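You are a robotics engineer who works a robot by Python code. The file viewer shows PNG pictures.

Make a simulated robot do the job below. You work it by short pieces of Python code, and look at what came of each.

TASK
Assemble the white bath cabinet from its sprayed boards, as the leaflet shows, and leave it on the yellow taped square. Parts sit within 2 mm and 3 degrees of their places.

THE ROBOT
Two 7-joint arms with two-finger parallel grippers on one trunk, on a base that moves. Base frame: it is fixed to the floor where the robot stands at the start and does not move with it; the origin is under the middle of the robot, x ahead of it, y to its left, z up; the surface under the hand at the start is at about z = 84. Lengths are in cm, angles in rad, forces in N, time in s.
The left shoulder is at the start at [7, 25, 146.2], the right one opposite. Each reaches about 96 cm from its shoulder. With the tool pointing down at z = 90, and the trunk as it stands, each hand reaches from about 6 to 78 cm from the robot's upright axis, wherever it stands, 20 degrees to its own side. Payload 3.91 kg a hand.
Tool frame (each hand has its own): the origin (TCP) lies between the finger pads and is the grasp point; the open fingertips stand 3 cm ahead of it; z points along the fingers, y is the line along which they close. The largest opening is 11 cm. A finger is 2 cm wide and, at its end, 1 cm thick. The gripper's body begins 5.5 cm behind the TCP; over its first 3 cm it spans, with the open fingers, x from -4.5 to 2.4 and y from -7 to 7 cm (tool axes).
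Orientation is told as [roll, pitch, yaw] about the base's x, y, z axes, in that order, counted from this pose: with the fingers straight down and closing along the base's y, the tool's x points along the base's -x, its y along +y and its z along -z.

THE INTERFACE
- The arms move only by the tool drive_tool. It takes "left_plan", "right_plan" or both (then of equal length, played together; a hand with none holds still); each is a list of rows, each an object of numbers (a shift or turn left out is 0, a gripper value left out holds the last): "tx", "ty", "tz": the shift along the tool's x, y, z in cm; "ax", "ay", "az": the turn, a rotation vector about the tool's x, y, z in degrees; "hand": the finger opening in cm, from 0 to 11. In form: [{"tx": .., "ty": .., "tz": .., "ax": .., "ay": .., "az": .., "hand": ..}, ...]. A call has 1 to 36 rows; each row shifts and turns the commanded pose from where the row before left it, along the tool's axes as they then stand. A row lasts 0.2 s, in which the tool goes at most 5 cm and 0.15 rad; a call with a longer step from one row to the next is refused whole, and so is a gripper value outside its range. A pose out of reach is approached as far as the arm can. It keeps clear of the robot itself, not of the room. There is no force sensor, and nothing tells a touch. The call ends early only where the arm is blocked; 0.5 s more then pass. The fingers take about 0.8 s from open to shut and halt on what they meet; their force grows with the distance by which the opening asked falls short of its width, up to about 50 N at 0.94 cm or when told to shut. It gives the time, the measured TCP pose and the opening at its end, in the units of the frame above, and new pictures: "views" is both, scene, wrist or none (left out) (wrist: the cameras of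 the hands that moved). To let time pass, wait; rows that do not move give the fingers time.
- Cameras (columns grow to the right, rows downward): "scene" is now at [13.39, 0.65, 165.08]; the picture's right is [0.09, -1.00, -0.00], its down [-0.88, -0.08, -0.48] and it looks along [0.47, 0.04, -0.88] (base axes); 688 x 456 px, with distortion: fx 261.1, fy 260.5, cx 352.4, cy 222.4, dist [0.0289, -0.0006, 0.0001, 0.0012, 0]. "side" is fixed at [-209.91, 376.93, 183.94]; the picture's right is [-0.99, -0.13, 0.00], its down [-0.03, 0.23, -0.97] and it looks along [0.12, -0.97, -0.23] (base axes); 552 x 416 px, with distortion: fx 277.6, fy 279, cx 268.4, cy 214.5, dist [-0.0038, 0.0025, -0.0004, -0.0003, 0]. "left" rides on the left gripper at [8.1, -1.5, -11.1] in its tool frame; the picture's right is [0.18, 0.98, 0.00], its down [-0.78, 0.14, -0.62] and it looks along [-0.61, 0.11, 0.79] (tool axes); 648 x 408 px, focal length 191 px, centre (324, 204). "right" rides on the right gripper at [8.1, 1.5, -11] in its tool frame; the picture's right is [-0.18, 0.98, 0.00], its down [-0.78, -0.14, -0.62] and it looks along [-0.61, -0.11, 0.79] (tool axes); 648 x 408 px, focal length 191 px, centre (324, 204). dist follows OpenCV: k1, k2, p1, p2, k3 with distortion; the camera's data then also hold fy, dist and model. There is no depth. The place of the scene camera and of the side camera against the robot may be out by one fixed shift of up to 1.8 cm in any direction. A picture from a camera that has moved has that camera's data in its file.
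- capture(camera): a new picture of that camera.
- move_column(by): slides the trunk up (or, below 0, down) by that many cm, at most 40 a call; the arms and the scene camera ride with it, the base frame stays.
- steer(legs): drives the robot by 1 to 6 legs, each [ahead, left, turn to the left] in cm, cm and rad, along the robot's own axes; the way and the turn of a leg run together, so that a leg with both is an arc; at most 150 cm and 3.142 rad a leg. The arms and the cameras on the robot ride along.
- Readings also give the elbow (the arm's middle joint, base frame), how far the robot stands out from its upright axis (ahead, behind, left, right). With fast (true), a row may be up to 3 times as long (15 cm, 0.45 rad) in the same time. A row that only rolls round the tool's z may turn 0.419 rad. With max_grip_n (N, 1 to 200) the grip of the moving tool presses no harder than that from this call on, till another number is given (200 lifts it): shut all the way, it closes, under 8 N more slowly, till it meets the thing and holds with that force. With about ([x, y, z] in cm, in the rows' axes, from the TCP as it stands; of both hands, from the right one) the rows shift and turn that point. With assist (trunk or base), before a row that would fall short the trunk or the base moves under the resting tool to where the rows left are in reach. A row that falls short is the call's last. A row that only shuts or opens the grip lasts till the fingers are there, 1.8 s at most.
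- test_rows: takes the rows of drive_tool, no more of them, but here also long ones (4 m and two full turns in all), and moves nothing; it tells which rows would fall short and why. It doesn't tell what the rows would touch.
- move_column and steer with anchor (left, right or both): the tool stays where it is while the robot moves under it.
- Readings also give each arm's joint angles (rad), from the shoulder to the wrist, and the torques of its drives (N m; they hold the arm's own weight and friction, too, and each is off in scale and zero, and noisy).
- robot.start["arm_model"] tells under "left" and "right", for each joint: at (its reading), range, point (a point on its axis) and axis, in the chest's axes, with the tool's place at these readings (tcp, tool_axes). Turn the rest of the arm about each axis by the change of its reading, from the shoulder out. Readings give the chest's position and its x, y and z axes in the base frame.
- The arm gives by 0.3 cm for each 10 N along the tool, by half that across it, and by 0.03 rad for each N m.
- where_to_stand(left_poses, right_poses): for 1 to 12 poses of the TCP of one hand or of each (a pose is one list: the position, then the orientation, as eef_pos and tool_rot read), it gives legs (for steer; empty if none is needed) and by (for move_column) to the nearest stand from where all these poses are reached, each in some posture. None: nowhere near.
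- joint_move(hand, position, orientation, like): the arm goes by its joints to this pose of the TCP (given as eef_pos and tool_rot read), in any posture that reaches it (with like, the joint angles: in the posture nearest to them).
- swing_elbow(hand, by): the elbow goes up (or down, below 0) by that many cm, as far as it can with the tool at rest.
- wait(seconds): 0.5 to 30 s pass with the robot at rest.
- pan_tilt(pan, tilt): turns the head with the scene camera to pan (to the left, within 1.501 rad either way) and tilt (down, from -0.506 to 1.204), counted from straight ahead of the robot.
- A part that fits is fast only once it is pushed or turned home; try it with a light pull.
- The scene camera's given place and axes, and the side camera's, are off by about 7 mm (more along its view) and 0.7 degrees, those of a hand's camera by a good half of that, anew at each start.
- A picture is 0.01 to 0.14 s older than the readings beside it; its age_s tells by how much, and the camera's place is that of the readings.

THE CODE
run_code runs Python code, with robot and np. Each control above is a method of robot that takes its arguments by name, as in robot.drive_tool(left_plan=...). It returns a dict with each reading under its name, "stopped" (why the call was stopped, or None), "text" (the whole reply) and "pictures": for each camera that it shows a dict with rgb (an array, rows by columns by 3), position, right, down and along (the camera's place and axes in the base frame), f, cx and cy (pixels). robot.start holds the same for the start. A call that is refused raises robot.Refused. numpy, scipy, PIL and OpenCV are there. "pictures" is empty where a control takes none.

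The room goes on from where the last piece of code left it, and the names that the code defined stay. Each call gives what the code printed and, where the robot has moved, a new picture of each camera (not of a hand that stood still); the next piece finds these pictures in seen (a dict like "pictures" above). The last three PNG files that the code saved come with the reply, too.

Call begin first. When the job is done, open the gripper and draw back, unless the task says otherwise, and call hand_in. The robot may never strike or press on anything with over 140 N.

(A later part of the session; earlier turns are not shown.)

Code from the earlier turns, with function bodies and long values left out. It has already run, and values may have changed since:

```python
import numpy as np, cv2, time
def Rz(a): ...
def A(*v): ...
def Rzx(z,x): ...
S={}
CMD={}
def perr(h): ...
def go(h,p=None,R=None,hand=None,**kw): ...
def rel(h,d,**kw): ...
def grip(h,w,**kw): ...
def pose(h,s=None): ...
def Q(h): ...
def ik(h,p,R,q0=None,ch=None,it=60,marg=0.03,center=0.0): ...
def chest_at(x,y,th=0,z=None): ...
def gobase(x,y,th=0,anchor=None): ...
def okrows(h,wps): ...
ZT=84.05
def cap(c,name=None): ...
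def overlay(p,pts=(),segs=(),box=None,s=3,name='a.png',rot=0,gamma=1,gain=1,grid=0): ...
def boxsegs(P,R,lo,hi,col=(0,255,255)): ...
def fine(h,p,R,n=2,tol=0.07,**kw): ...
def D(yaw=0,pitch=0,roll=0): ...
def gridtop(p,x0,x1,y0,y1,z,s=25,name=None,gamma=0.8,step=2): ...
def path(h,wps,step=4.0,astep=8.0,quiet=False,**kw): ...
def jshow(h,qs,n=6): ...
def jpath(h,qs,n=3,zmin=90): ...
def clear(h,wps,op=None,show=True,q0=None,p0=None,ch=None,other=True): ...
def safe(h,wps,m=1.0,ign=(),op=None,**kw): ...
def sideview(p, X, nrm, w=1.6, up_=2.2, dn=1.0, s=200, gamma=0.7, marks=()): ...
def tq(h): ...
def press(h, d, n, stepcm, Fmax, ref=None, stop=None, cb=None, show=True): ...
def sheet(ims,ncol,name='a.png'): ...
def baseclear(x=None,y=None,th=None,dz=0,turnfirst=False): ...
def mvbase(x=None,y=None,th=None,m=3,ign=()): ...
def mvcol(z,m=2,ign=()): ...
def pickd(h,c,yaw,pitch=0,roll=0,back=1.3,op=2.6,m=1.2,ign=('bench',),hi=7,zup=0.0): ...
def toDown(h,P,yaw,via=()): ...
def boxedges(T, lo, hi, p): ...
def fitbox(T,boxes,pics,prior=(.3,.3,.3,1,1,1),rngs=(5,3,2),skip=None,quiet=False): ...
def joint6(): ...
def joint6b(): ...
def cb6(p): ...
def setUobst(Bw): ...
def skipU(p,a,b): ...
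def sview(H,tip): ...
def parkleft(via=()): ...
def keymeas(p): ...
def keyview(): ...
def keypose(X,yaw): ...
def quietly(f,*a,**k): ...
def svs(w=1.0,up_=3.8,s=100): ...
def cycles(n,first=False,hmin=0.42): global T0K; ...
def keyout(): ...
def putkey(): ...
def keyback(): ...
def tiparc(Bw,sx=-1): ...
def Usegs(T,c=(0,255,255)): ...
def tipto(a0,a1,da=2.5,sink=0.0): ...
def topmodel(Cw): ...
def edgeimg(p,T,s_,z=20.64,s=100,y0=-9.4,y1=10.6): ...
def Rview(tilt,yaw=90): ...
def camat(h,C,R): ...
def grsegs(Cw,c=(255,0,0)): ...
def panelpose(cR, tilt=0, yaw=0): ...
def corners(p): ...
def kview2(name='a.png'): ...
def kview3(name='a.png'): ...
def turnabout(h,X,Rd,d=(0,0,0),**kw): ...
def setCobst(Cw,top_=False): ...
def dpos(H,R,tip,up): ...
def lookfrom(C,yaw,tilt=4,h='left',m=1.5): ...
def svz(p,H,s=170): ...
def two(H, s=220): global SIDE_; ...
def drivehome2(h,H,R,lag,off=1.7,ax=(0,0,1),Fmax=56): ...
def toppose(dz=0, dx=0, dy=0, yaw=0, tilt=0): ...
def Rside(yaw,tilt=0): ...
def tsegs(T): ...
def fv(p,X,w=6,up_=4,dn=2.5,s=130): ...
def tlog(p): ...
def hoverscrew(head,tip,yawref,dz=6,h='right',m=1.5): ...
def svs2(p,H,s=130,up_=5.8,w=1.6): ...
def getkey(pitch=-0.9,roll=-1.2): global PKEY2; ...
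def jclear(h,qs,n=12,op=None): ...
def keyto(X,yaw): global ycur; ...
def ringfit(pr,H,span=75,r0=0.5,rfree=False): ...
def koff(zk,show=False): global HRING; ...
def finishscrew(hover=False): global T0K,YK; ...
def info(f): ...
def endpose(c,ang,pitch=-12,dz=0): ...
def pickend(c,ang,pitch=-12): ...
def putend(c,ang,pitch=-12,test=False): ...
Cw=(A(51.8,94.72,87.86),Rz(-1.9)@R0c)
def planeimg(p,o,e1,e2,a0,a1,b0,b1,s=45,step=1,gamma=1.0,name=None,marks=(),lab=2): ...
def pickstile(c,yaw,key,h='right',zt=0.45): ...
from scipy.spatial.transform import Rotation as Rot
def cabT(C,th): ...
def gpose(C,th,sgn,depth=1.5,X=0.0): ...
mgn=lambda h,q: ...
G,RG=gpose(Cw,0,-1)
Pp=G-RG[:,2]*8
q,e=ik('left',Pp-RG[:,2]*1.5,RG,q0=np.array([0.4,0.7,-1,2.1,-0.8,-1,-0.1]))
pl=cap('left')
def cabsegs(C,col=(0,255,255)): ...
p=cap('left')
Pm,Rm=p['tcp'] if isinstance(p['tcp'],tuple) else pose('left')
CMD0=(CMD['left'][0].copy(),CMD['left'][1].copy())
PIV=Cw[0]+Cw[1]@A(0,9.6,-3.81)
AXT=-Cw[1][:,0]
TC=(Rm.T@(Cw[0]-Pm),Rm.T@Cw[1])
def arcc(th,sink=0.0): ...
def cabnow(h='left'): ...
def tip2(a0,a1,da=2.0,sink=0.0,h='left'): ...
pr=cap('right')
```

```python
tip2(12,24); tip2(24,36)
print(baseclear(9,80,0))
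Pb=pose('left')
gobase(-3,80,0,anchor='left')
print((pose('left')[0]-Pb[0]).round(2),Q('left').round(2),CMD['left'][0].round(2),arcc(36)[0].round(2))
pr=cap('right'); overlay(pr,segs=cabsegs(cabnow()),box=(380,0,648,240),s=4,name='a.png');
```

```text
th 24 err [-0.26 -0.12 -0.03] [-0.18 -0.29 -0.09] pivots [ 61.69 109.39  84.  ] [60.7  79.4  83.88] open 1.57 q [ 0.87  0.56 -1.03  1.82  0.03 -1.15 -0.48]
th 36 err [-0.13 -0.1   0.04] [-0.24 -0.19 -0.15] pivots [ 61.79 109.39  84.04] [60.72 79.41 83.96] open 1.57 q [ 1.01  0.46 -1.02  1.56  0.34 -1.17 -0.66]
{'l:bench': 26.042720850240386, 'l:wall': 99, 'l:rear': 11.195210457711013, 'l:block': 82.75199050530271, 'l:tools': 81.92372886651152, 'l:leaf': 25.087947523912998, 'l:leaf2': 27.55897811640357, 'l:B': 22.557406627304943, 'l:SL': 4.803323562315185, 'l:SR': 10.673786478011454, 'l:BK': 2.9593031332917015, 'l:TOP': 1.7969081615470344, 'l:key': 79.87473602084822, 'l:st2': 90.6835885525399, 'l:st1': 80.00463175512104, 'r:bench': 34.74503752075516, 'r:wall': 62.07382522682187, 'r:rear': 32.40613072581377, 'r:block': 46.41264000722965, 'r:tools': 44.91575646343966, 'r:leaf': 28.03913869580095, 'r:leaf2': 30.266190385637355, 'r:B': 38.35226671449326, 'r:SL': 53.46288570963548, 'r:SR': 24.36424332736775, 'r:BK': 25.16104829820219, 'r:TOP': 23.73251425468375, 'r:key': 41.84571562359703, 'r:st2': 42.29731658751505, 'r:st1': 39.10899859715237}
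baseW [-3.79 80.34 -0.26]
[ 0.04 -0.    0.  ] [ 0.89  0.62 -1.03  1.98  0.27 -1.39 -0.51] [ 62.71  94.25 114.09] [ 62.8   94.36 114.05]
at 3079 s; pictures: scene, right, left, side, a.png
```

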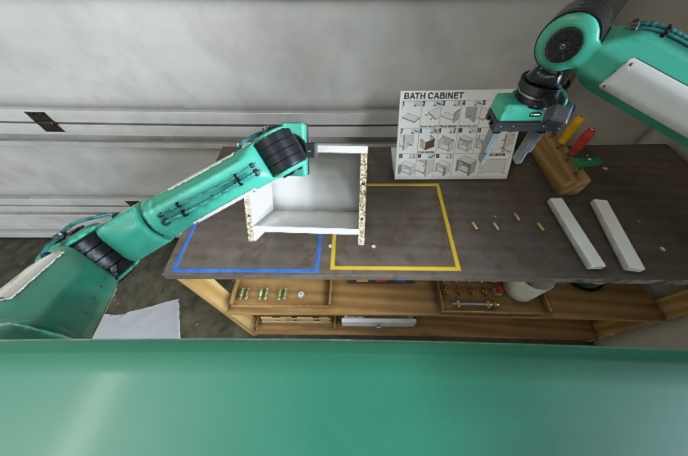

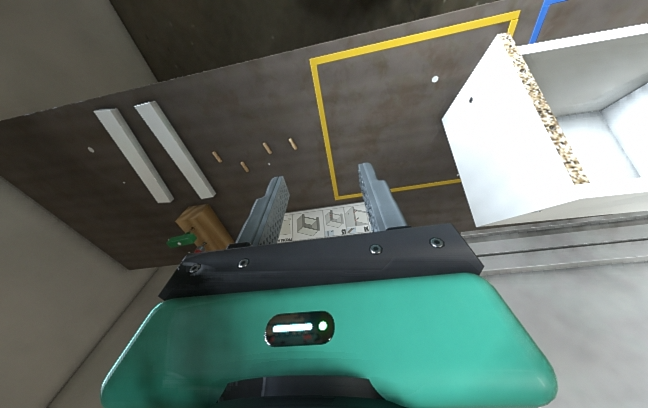

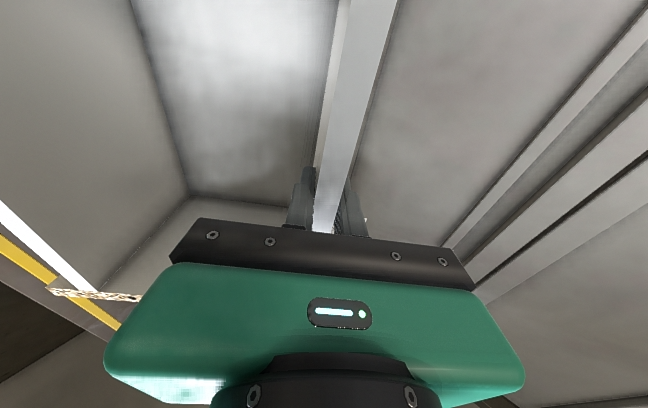

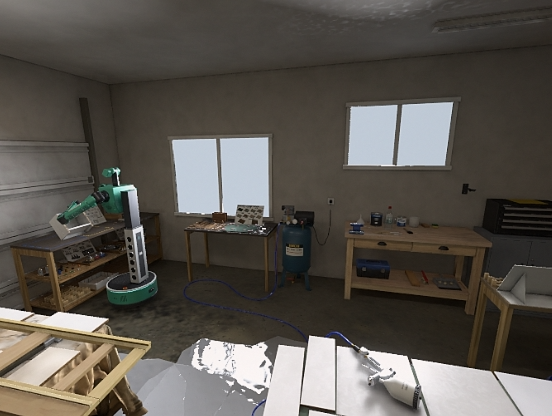

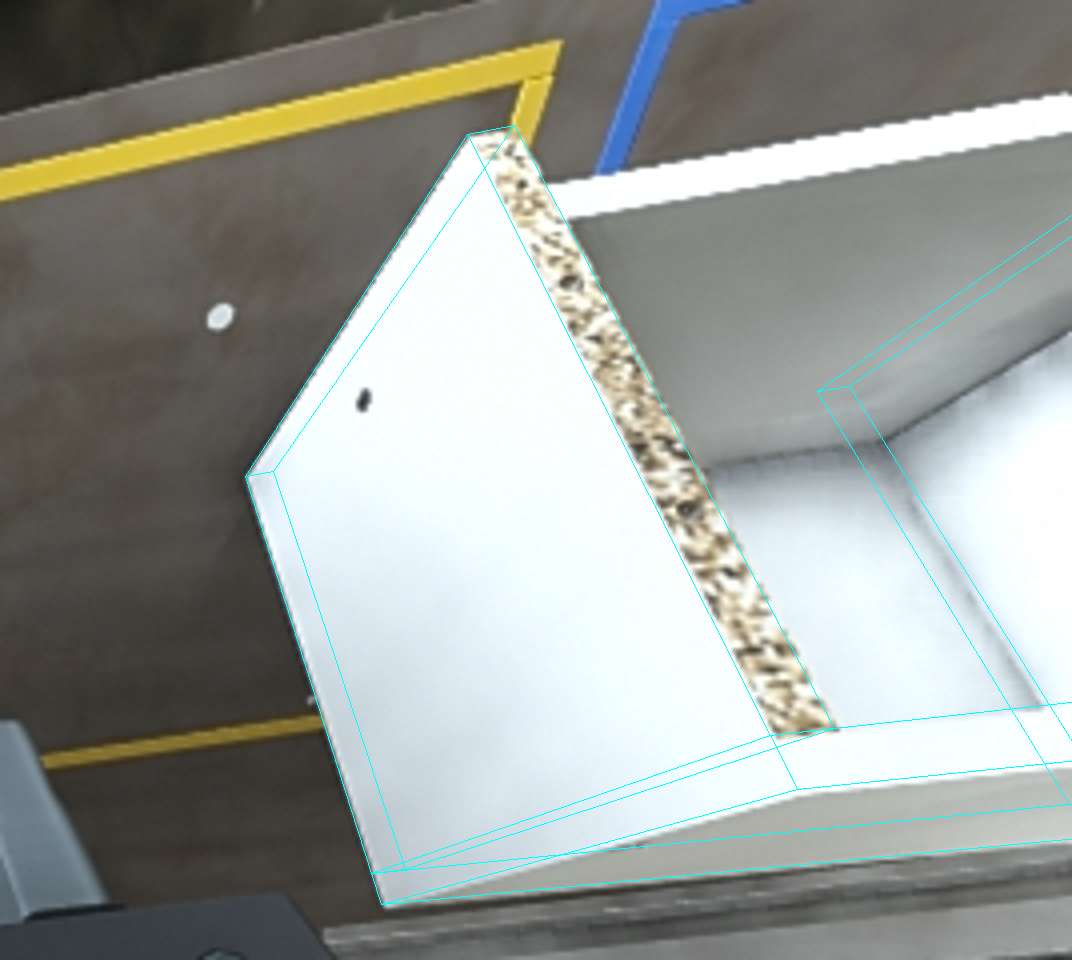

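```python
tip2(36,52)
gobase(8.5,80,0,anchor='left')
print(Q('left').round(2))
print(okrows('left',[arcc(a) for a in np.arange(54,90.1,3)]))
tip2(52,66)
pr=cap('right'); overlay(pr,segs=cabsegs(cabnow()),box=(380,0,648,240),s=4,name='a.png');
```

```text
th 52 err [ 0.13 -0.26 -0.16] [-0.15  0.48 -0.44] pivots [ 61.81 109.34  83.99] [60.53 79.37 83.87] open 1.57 q [ 1.03  0.48 -1.    1.59  0.59 -1.41 -0.73]
baseW [ 8.46 79.83 -0.03]
[ 0.91  0.61 -1.    2.    0.55 -1.59 -0.55]
(True, 'every row is in reach')
th 66 err [-0.05 -0.08 -0.26] [-0.21  0.46 -0.15] pivots [ 61.6  109.48  83.94] [60.42 79.5  83.87] open 1.57 q [ 0.99  0.49 -0.98  1.66  0.74 -1.6  -0.72]
at 3086 s; pictures: scene, right, left, side, a.png
```

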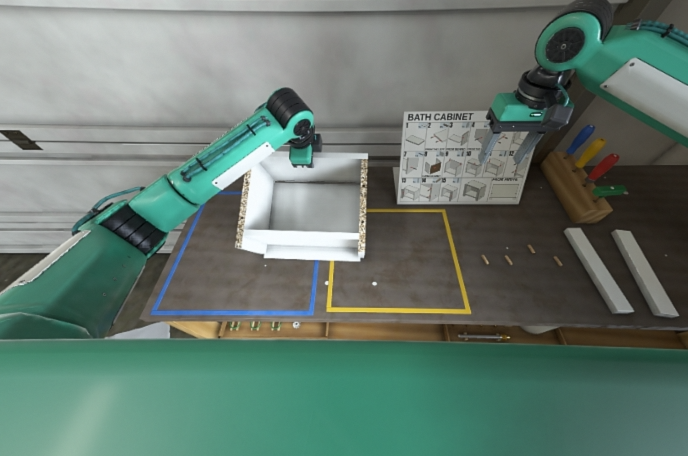

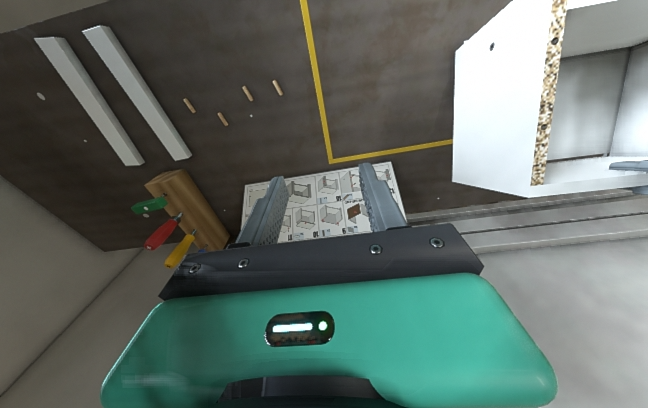

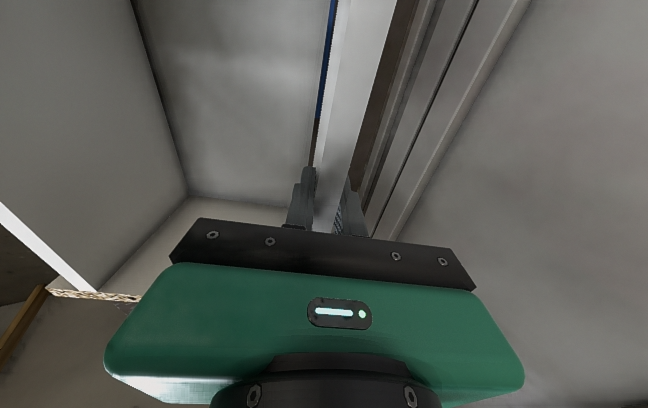

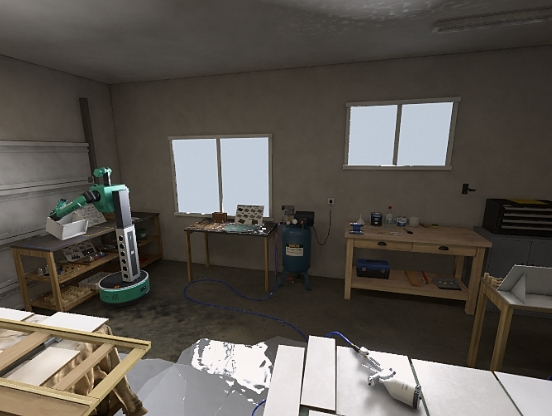

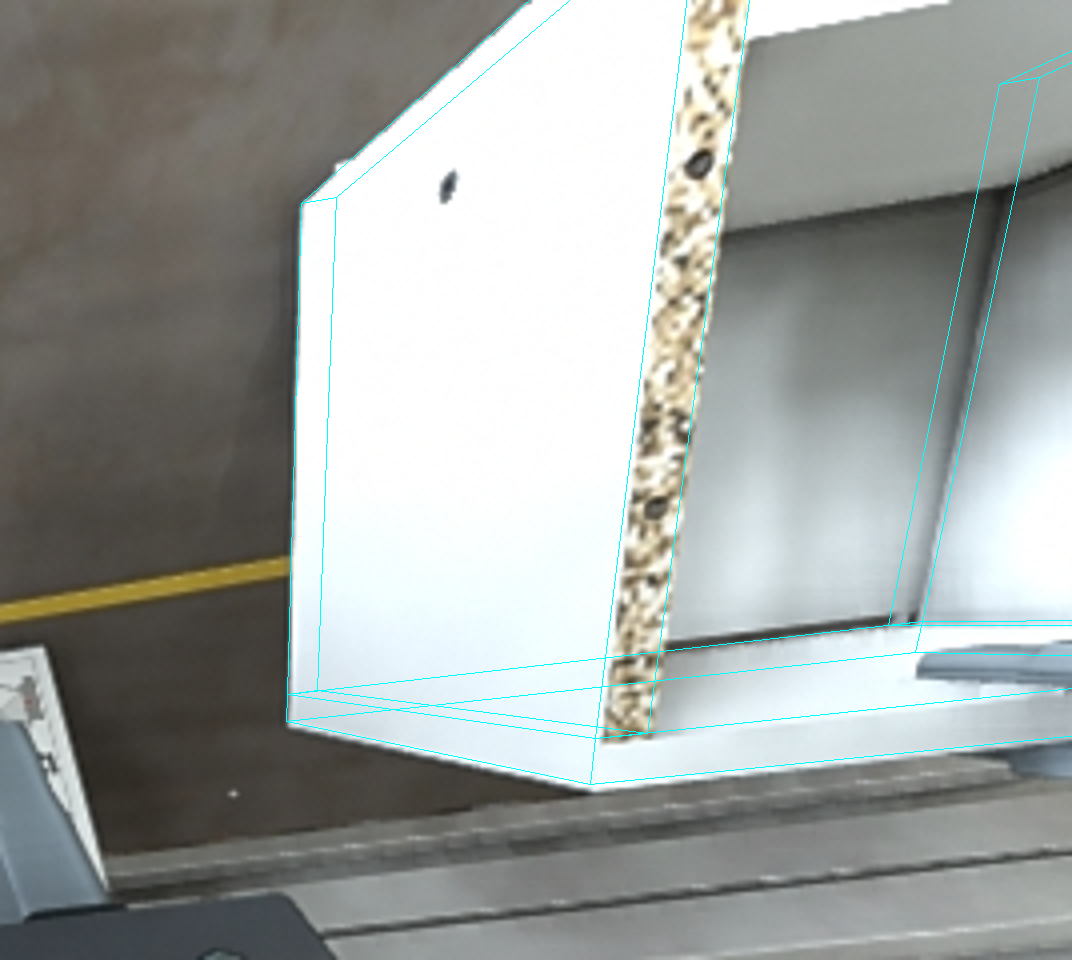

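```python
tip2(66,80)
pl1=cap('left')
tip2(80,88,1.0)
tip2(88,90,0.5)
pl2=cap('left')
sheet([pl1['rgb'][:240,200:450].repeat(2,0).repeat(2,1),pl2['rgb'][:240,200:450].repeat(2,0).repeat(2,1)],2)
```

```text
th 80 err [-0.12 -0.07  0.08] [-0.17 -0.02 -0.15] pivots [ 61.76 109.54  84.17] [60.55 79.56 84.11] open 1.57 q [ 1.07  0.34 -0.99  1.23  0.87 -1.6  -0.91]
th 88 err [ 0.04 -0.23  0.03] [-0.18 -0.17 -0.38] pivots [ 62.04 109.48  84.07] [60.69 79.51 84.03] open 1.57 q [ 1.12  0.21 -1.    0.9   0.92 -1.59 -1.06]
th 90 err [ 0.   -0.17 -0.03] [-0.18 -0.11  0.02] pivots [ 61.88 109.38  84.03] [60.73 79.4  84.  ] open 1.57 q [ 1.14  0.18 -1.    0.81  0.93 -1.59 -1.1 ]
at 3091 s; pictures: scene, left, side, a.png
```

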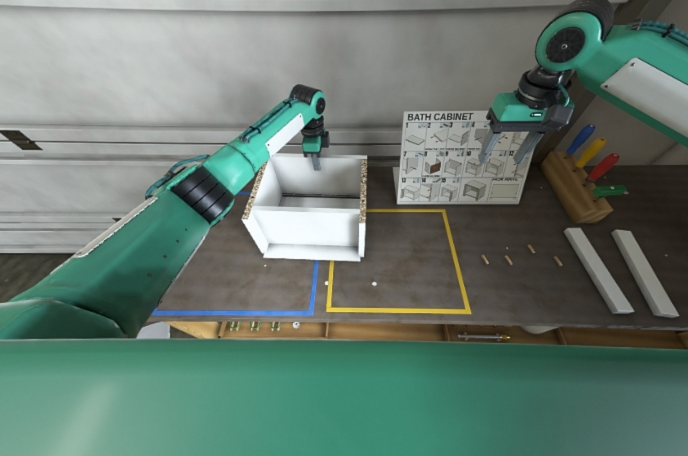

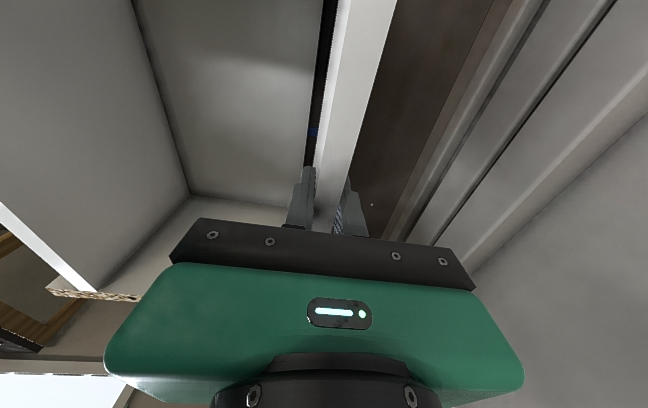

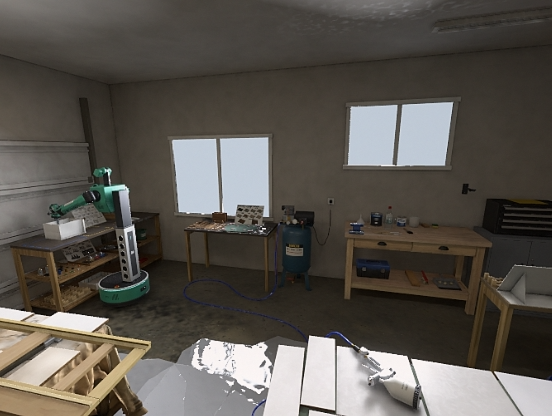

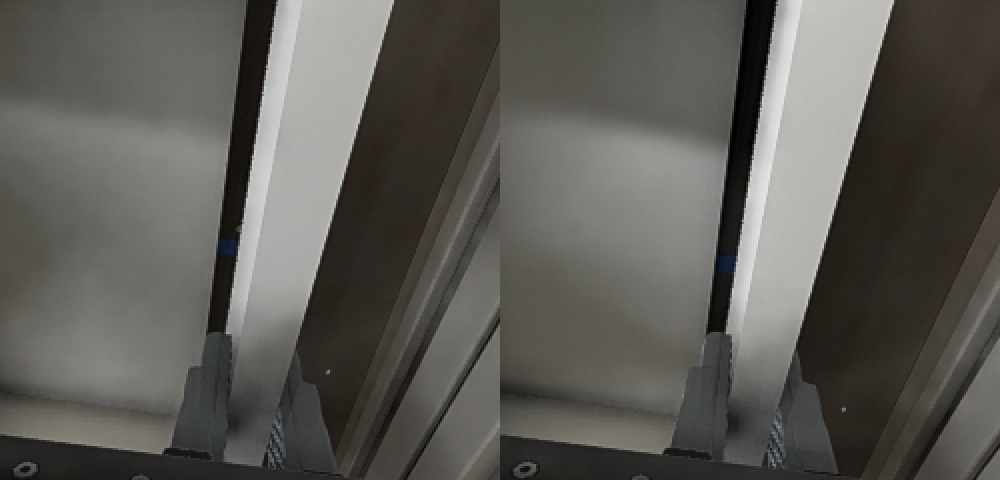

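```python
Cl=cabnow(); print(Cl[0].round(2),Cl[1].round(3))
grip('left',2.4); grip('left',4.2)
rel('left',(0,0,8),step=2,quiet=True)
Cl0=cabT(Cw,90); print(Cl0[0].round(2))
setCobst(Cl0,True)
w=[(A(78,95,116),D(90)),(A(74,98,118),D(45)),(A(76,95,119),D(0,-8))]
print(okrows('left',w)); clear('left',w,op=4.2)
safe('left',w,m=2,op=4.2,quiet=True)
pl=cap('left'); overlay(pl,segs=cabsegs(Cl0),s=2,name='a.png',rot=180);
```

```text
[65.11 94.23 93.62] [[-0.04  0.    1.  ]
 [-1.    0.   -0.04]
 [-0.   -1.    0.  ]]
left opening 2.38
left opening 4.17
[65.2  94.28 93.65]
(False, 'left hand would fall short: row 1, 2, 3 (row 1: joint 7 at its end (1 is at the shoulder); short by 3.4 cm and 0.89 rad; another posture of the arm reaches the last pose; with assist the robot looks for a place from which the rows are in reach)')
clear {'TOP': 3.9} ikerr 44.68 marg 0.03 q [ 2.16  0.31 -2.47  1.54 -0.99  0.92 -2.32]
UNSAFE {} left hand would fall short: row 1, 2, 3 (row 1: joint 7 at its end (1 is at the shoulder); short by 3.4 cm and 0.89 rad; another posture of the arm reaches the last pose; with assist the robot looks for a place from which the rows are in reach)
Traceback (most recent call last):
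  File "code364", line 8, in <module>
    safe('left',w,m=2,op=4.2,quiet=True)
    ~~~~^^^^^^^^^^^^^^^^^^^^^^^^^^^^^^^^
RuntimeError: unsafe
at 3094 s; pictures: scene, left, side
```

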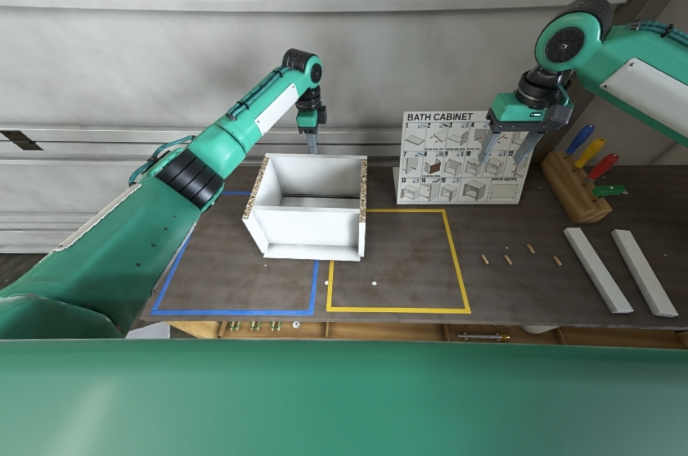

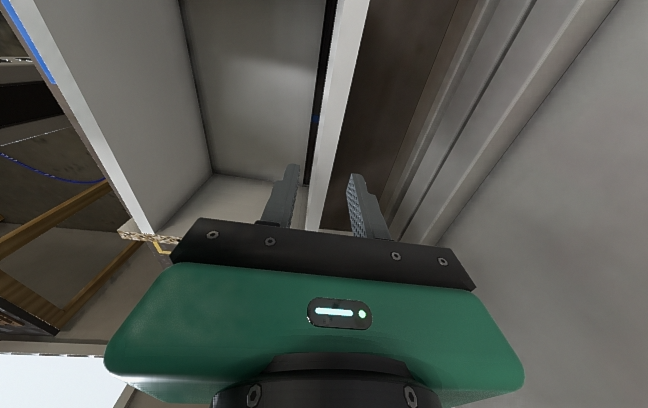

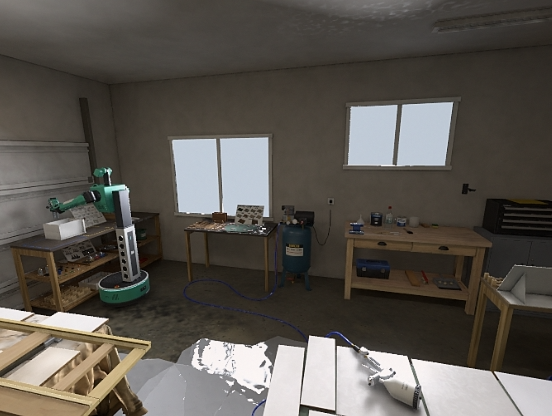

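```python
w=[(A(80,95,116),D(-90)),(A(76,96,119),D(-45)),(A(76,95,120),D(0,-8))]
safe('left',w,m=2,op=4.2,quiet=True)
pl=cap('left'); overlay(pl,segs=cabsegs(Cl0),s=2,name='a.png',rot=180); print(Q('left').round(2))
```

```text
[ 1.34  0.52 -1.14  1.56  1.24 -1.79  0.94]
at 3098 s; pictures: scene, left, side, a.png
```

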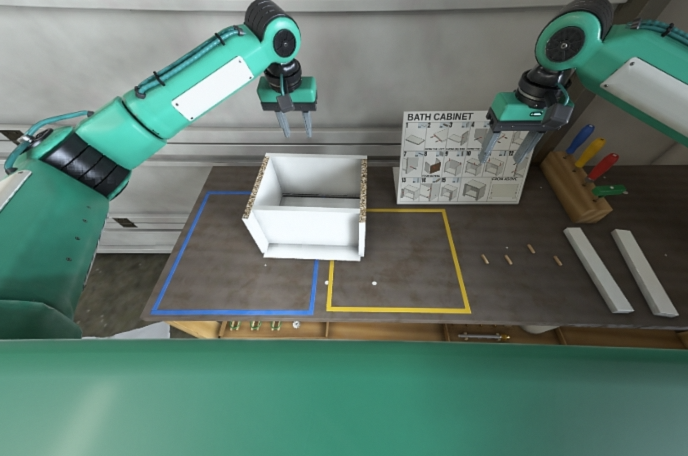

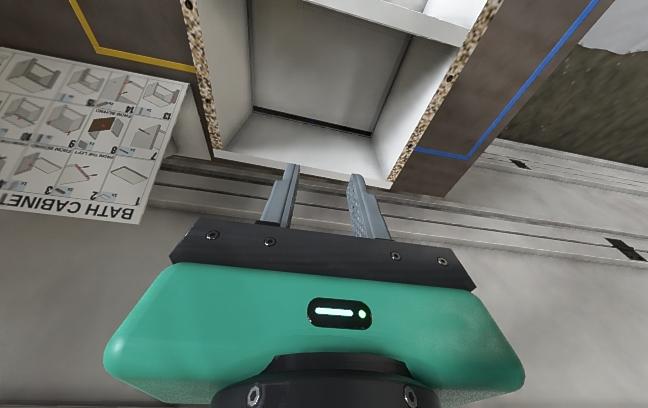

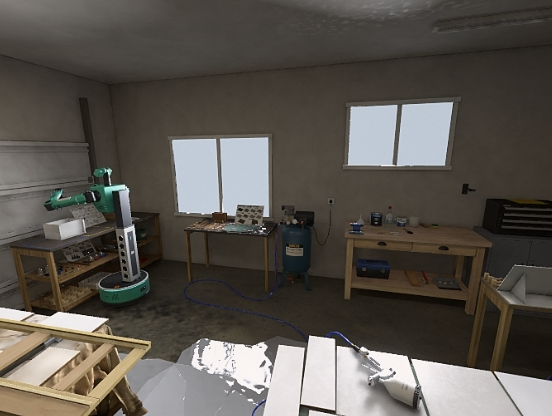

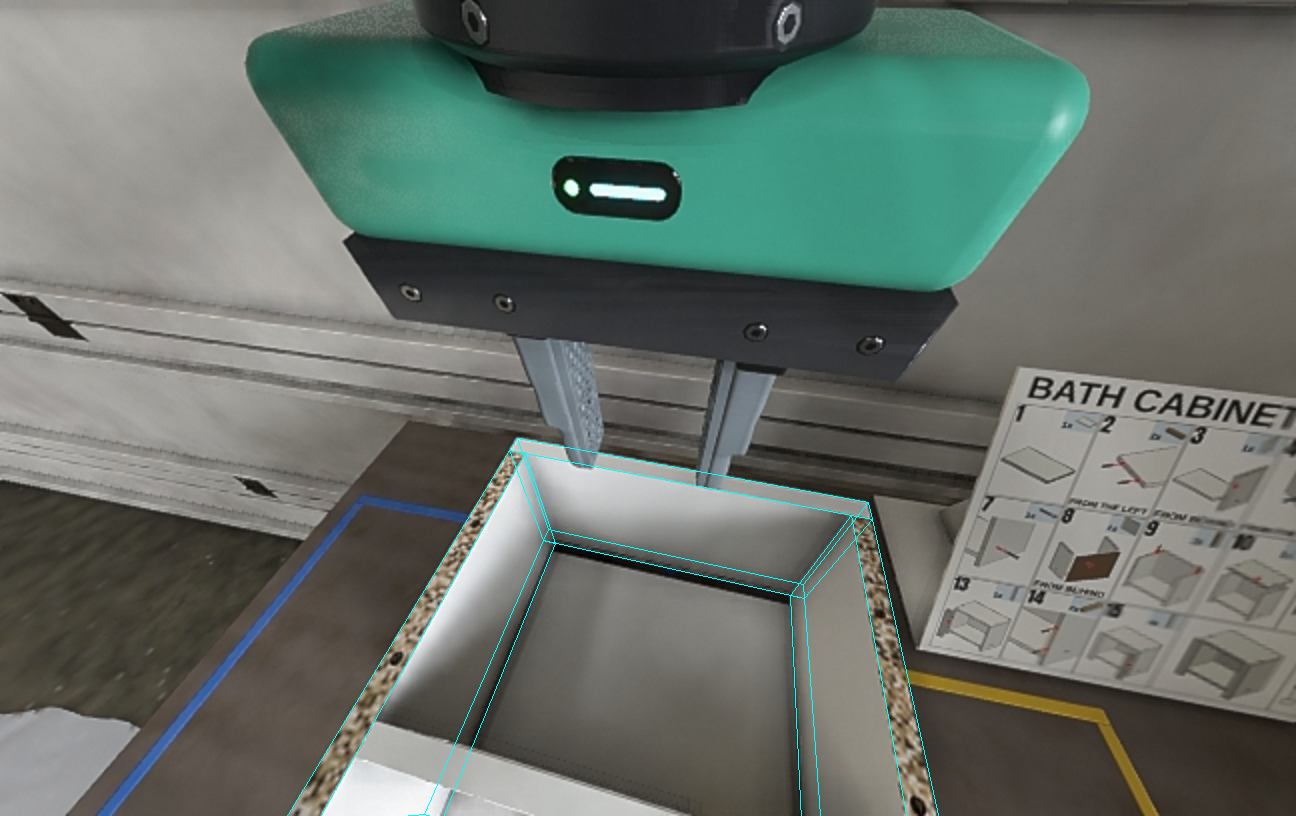

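```python
Cl=Cl0
grip('left',0,max_grip_n=30)
Rq=D(-2,-12)
def tipPose(x,y,zlow,R):
    # x,y of front (-x_tool) tip corner, zlow height of lowest corner
    c=A(x,y,zlow+2*abs(R[2,0]))
    return c+R[:,0]*1-R[:,2]*3
Pq=tipPose(57.3,94.5,ZT+0.15,Rq)
w=[(A(55,95,114),Rq),(Pq+A(0,0,10),Rq),(Pq+A(0,0,1.5),Rq)]
print(okrows('left',w)); clear('left',w+[(Pq+A(4.1,0,0),Rq)],op=0)
safe('left',w,m=1.0,op=0,quiet=True); fine('left',Pq+A(0,0,1.0),Rq)
pl=cap('left')
gridtop(pl,52,68,76,113,ZT+0.9,s=32,name='a.png');
```

```text
left opening 0.0
(True, 'every row is in reach')
clear {'bench': 0.2, 'B': 1.3, 'BK': -0.0} ikerr 0.00 marg 0.22 q [ 0.81  0.65 -1.43  1.8   0.72 -1.31  1.18]
left fine [55.64 94.49 88.25] e [-0.06 -0.06 -0.09] [-0.06 -0.32  0.08]
at 3105 s; pictures: scene, left, side, a.png
```

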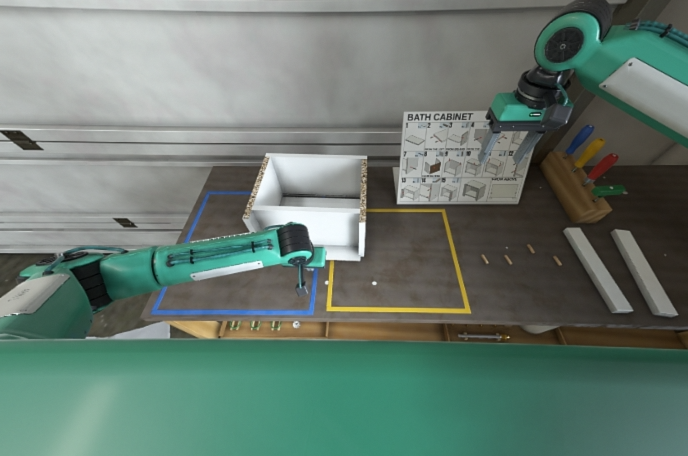

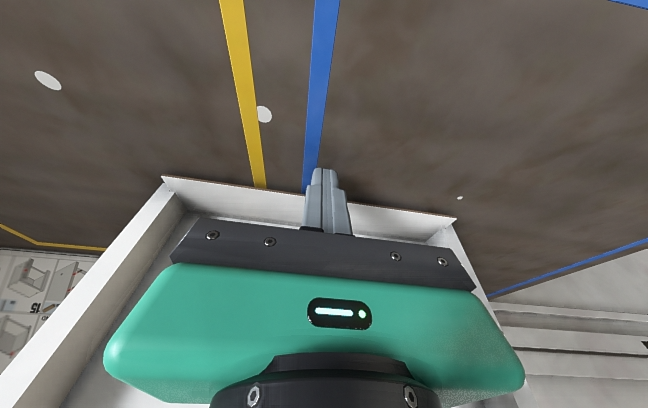

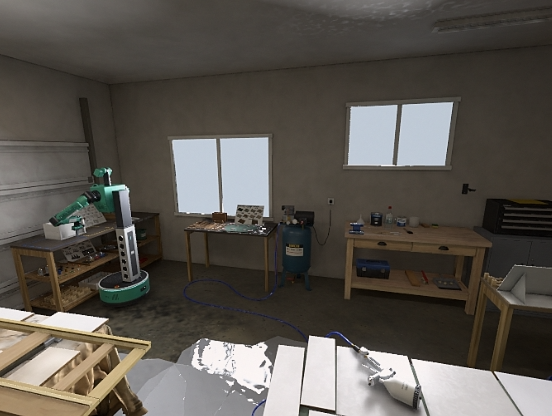

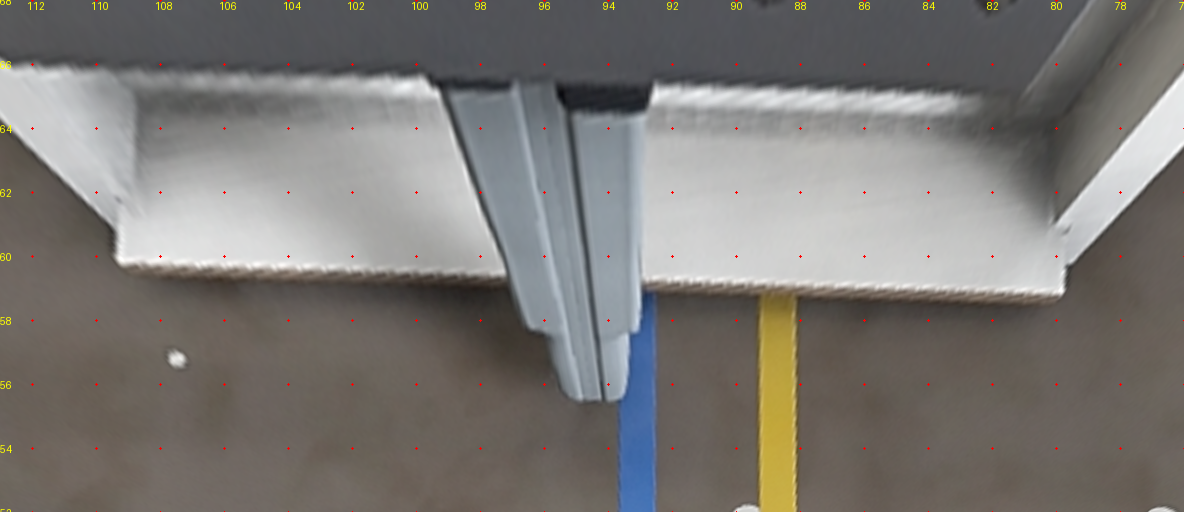

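```python
go('left',Pq,Rq,step=0.5,quiet=True); fine('left',Pq+A(1.4,-0.05,0),Rq)
d=Cl[1][:,2]
log=press('left',d,11,0.25,6,stop=2.72)
pl=cap('left'); P,R=pose('left'); print((P-R[:,0]+3*R[:,2]).round(2))
gridtop(pl,52,68,76,113,ZT+0.9,s=32,name='a.png');
```

```text
left fine [57.14 94.62 87.3 ] e [ 0.04  0.11 -0.04] [-0.05  0.32  0.09]
press (travel,lag,N) [(0.27, -0.02, -1), (0.61, -0.11, -3), (0.79, -0.04, -3), (1.02, -0.02, -1), (1.36, -0.11, -1), (1.57, -0.07, -1), (1.77, -0.02, 0), (1.96, 0.04, 1), (2.24, 0.01, 1), (2.29, 0.21, 2), (2.67, 0.08, 2)]
[61.41 94.27 84.52]
at 3115 s; pictures: scene, left, side, a.png
```

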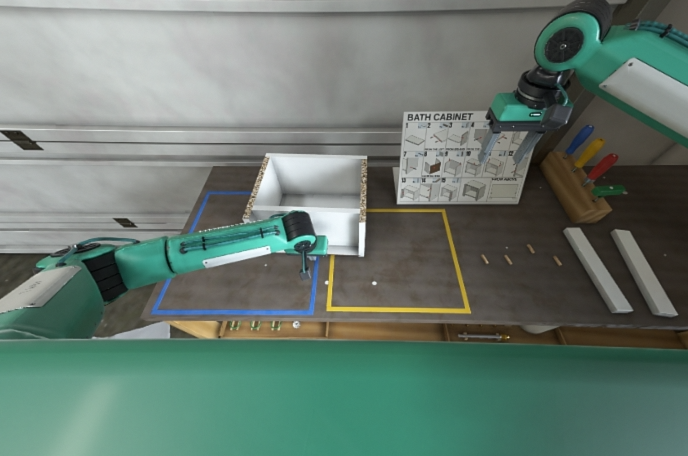

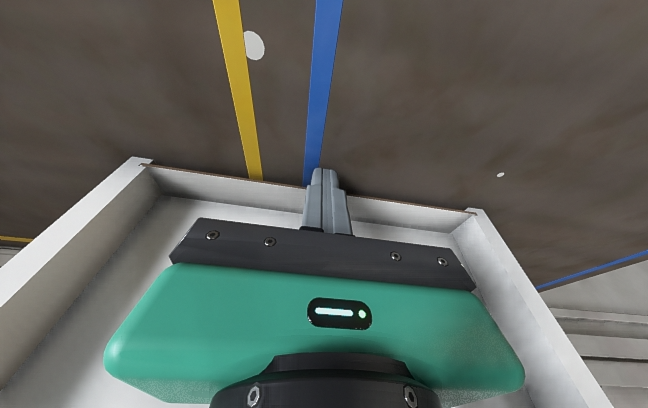

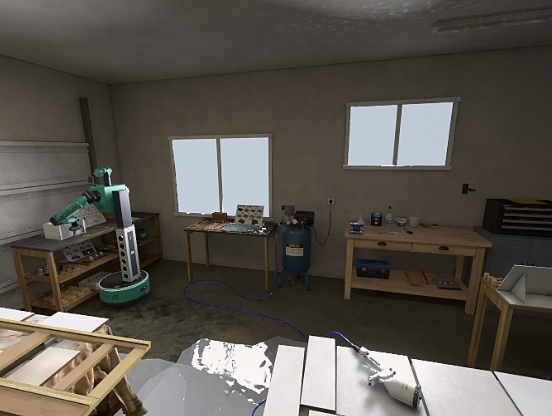

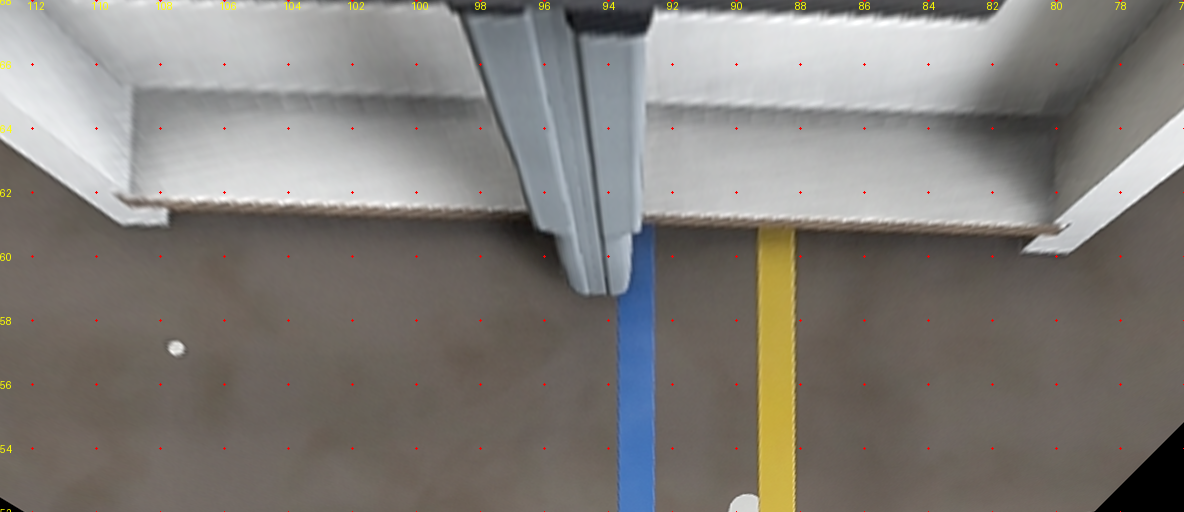

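```python
log=press('left',d,4,0.12,5)
pl=cap('left'); P,R=pose('left'); print((P-R[:,0]+3*R[:,2]).round(2))
a=planeimg(pl,Cl[0]+Cl[1]@A(0,9.6,-3.81),Cl[1][:,0],Cl[1][:,1],-17,-11,-3,1,s=110)
b=planeimg(pl,Cl[0]+Cl[1]@A(0,9.6,-3.81),Cl[1][:,0],Cl[1][:,1],11,17,-3,1,s=110)
sheet([a,b],2)
rel('left',(-2,0,0.5),quiet=True)
```

```text
press (travel,lag,N) [(0.12, 0.0, 2), (0.15, 0.09, 5)]
[61.51 94.24 84.37]
at 3116 s; pictures: scene, left, side, a.png
```

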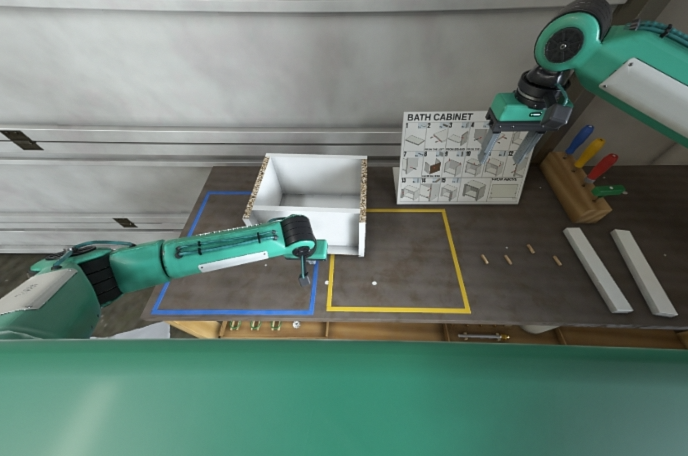

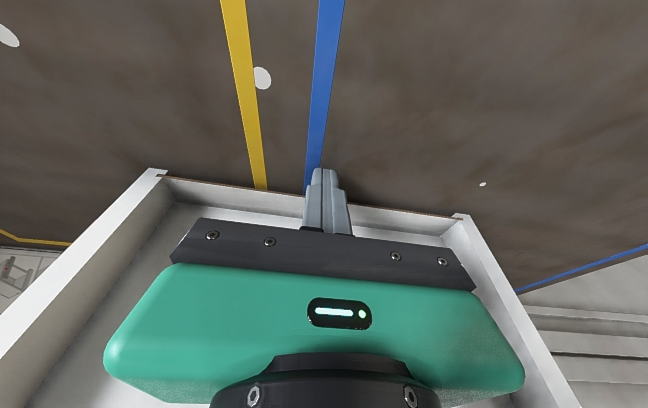

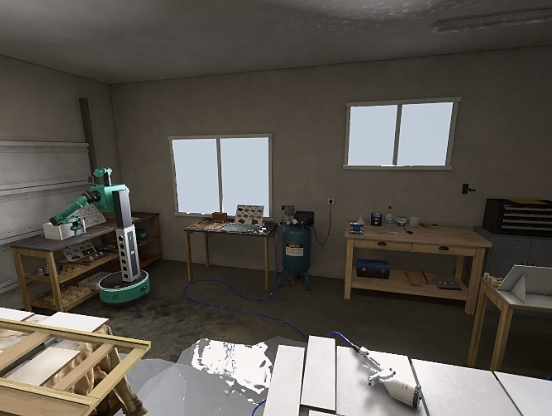

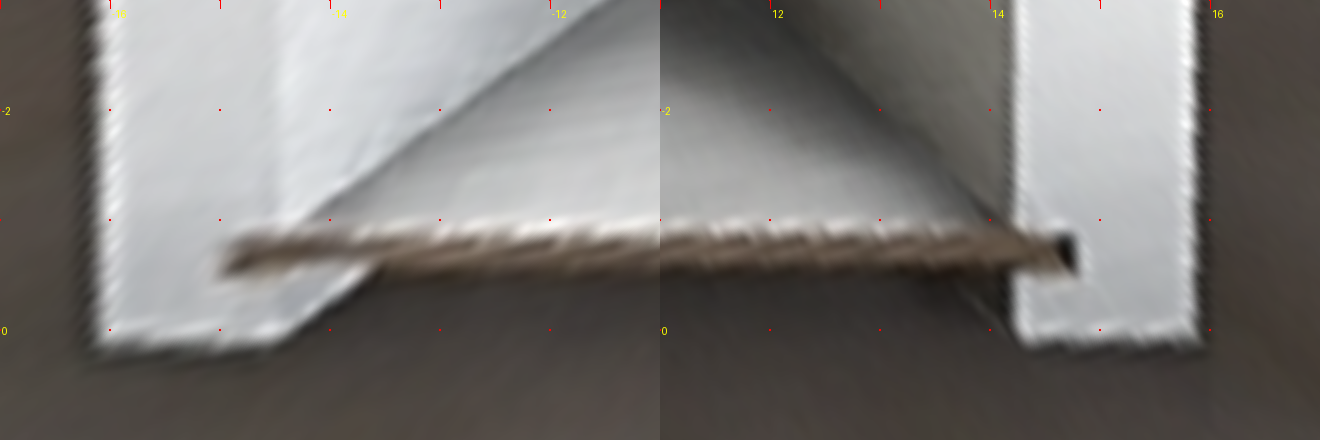

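```python
safe('left',[(A(54,94.3,96),Rq),(A(56,94,114),Rq)],m=0.8,op=0,quiet=True)
grip('left',2.6,max_grip_n=200)
HL=[Cl[0]+Cl[1]@A(-15.2,-8.4,z) for z in (3.72,13.12)]; HR=[Cl[0]+Cl[1]@A(15.2,-8.4,z) for z in (3.72,13.12)]
print(np.round(HL,2),np.round(HR,2))
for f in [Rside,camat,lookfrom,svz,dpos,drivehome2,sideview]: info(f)
def campos(h,C,R): return C-R@(A(8.1,-1.5,-11.1) if h=='left' else A(8.1,1.5,-11.0))
def sidecam(h,H,az,sx,dist=14,up_=7.5,off=15):
    # az: direction of line of sight (deg). sx=+1: camera on the left of the fingers (seen along sight), -1: on the right
    u=Rz(az)@A(1,0,0); C=H-u*dist+A(0,0,up_)
    z=Rz(az+sx*off)@A(1,0,0); x=Rz(sx*90)@z
    R=Rzx(z,x); return campos(h,C,R),R
for by in (88,95,102):
  ch=chest_at(8.5,by,0,133)
  for H in HL:
    for yaw in (-65,):
        R=Rview(0,yaw); P=H+A(0,0,0.3)-R@A(-2.8,0,2.6)
        q,e=ik('left',P,R,q0=np.array([0.9,0.9,-0.9,1.4,-0.9,0.9,-0.6]),ch=ch,center=0.15,it=80); print(by,'L',q.round(2),round(e,2))
    for az,sx in ((10,1),(90,1)):
        P,R=sidecam('right',H,az,sx)
        q,e=ik('right',P,R,q0=np.array([0.74,0.36,-0.7,1.6,2.06,-0.8,0.71]),ch=ch,center=0.15,it=80); print('   R',az,P.round(1),q.round(2),round(e,2))
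```

```text
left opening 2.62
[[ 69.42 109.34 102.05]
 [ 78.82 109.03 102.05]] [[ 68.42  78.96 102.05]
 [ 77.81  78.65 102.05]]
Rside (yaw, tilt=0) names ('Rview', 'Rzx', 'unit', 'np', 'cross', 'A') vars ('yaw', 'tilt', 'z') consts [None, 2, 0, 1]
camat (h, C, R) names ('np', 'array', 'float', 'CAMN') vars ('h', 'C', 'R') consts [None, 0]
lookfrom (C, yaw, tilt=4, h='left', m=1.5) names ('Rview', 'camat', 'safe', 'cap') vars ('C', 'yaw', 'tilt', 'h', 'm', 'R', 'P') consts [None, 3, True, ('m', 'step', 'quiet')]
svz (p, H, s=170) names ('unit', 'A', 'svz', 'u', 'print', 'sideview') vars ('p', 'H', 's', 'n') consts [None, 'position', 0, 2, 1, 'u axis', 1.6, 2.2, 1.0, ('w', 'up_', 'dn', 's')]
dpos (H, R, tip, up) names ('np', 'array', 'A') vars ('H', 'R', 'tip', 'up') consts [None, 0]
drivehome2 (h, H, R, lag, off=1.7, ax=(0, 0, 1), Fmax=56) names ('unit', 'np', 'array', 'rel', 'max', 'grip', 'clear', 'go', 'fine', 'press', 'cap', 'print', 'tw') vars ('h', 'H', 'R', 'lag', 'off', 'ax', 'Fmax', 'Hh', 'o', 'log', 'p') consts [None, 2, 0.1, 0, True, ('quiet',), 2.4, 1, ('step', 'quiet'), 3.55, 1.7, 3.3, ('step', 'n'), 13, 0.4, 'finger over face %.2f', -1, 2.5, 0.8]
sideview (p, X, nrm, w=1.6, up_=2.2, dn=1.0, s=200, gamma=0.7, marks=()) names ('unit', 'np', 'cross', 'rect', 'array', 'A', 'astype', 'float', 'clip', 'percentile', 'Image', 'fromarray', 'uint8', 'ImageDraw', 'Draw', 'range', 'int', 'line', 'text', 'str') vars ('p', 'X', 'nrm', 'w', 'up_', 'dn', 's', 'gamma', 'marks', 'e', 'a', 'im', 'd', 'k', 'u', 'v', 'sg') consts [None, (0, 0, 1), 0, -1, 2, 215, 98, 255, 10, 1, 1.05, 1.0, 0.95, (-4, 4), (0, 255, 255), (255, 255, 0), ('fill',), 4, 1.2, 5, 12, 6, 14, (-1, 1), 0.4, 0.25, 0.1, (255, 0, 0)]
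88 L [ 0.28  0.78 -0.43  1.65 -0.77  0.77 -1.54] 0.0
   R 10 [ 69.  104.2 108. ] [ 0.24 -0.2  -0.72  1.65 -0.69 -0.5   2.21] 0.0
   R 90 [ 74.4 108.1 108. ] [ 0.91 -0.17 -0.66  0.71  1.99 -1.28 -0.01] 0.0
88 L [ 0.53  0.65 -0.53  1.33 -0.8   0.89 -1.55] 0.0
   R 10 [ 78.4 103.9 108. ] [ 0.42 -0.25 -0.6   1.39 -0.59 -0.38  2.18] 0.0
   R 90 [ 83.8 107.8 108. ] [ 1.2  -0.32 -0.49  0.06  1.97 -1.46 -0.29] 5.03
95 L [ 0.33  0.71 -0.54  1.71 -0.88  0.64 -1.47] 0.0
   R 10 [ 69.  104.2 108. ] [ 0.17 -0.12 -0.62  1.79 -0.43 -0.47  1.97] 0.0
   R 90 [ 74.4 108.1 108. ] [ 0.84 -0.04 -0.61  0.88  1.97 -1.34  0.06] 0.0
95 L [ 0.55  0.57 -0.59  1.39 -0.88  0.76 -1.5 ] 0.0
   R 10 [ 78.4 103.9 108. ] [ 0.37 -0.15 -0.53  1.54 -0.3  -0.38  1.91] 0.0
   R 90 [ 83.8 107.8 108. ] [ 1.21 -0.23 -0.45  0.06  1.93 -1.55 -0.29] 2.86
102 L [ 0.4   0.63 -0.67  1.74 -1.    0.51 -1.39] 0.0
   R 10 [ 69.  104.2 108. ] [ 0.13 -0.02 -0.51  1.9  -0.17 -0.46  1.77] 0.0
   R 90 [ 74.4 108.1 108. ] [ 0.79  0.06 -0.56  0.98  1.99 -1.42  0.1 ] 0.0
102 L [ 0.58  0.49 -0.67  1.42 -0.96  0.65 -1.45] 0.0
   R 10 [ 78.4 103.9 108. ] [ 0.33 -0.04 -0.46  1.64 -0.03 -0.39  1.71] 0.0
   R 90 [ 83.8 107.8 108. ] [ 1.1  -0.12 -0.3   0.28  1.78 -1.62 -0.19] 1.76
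at 3119 s; pictures: scene, left, side
```

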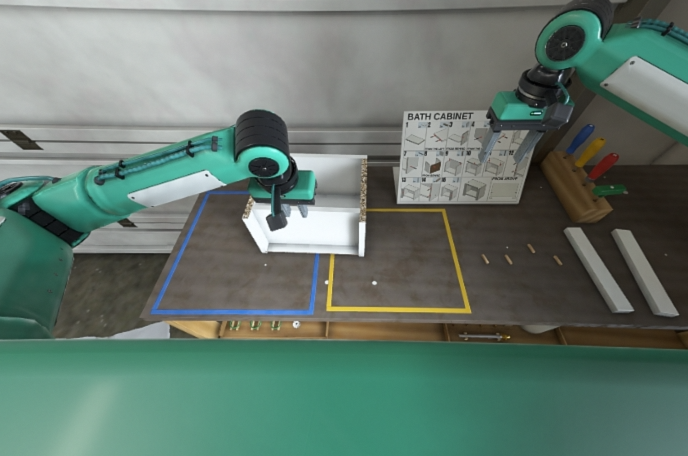

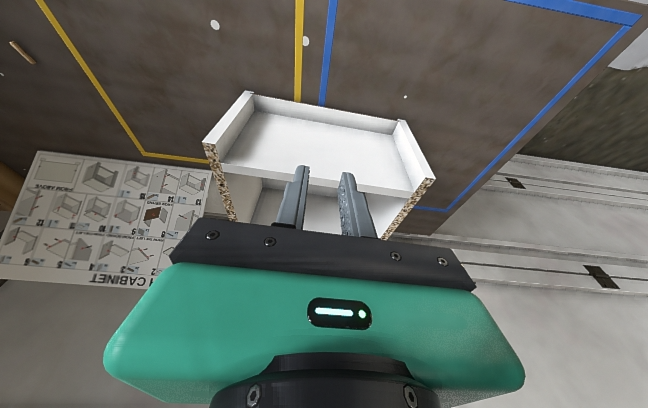

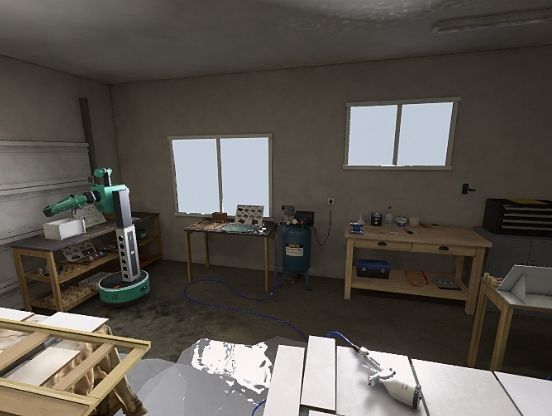

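```python
safe('right',[(A(60,46,124),D(0))],m=2,quiet=True)
mvbase(7,52,0,m=2); mvcol(133)
print(pose('left')[0].round(1),pose('right')[0].round(1))
safe('left',[(A(58,46,100),D(10))],m=2,op=2.6,quiet=True)
pickd('left',A(60.2,42),15,zup=-0.05)
sheet(pickd.ims,3)
```

```text
baseW [ 7.4  52.25 -0.21]
chest z 133.16
[ 54.6  66.8 110.6] [ 58.2  19.1 121.1]
dowel [60.01 42.06] -164.3 len 3.22
dowel [60.2  41.98] -164.1 len 3.32
left fine [59.03 41.59 88.01] e [ 0.08 -0.04  0.03] [-0.13 -0.29  0.16]
at [-0.14  0.05  0.13]
left opening 0.63
held 0.63
tip [-2.91  0.    2.68] dir [-1.  0.  0.]
at 3132 s; pictures: scene, right, left, side, a.png
```

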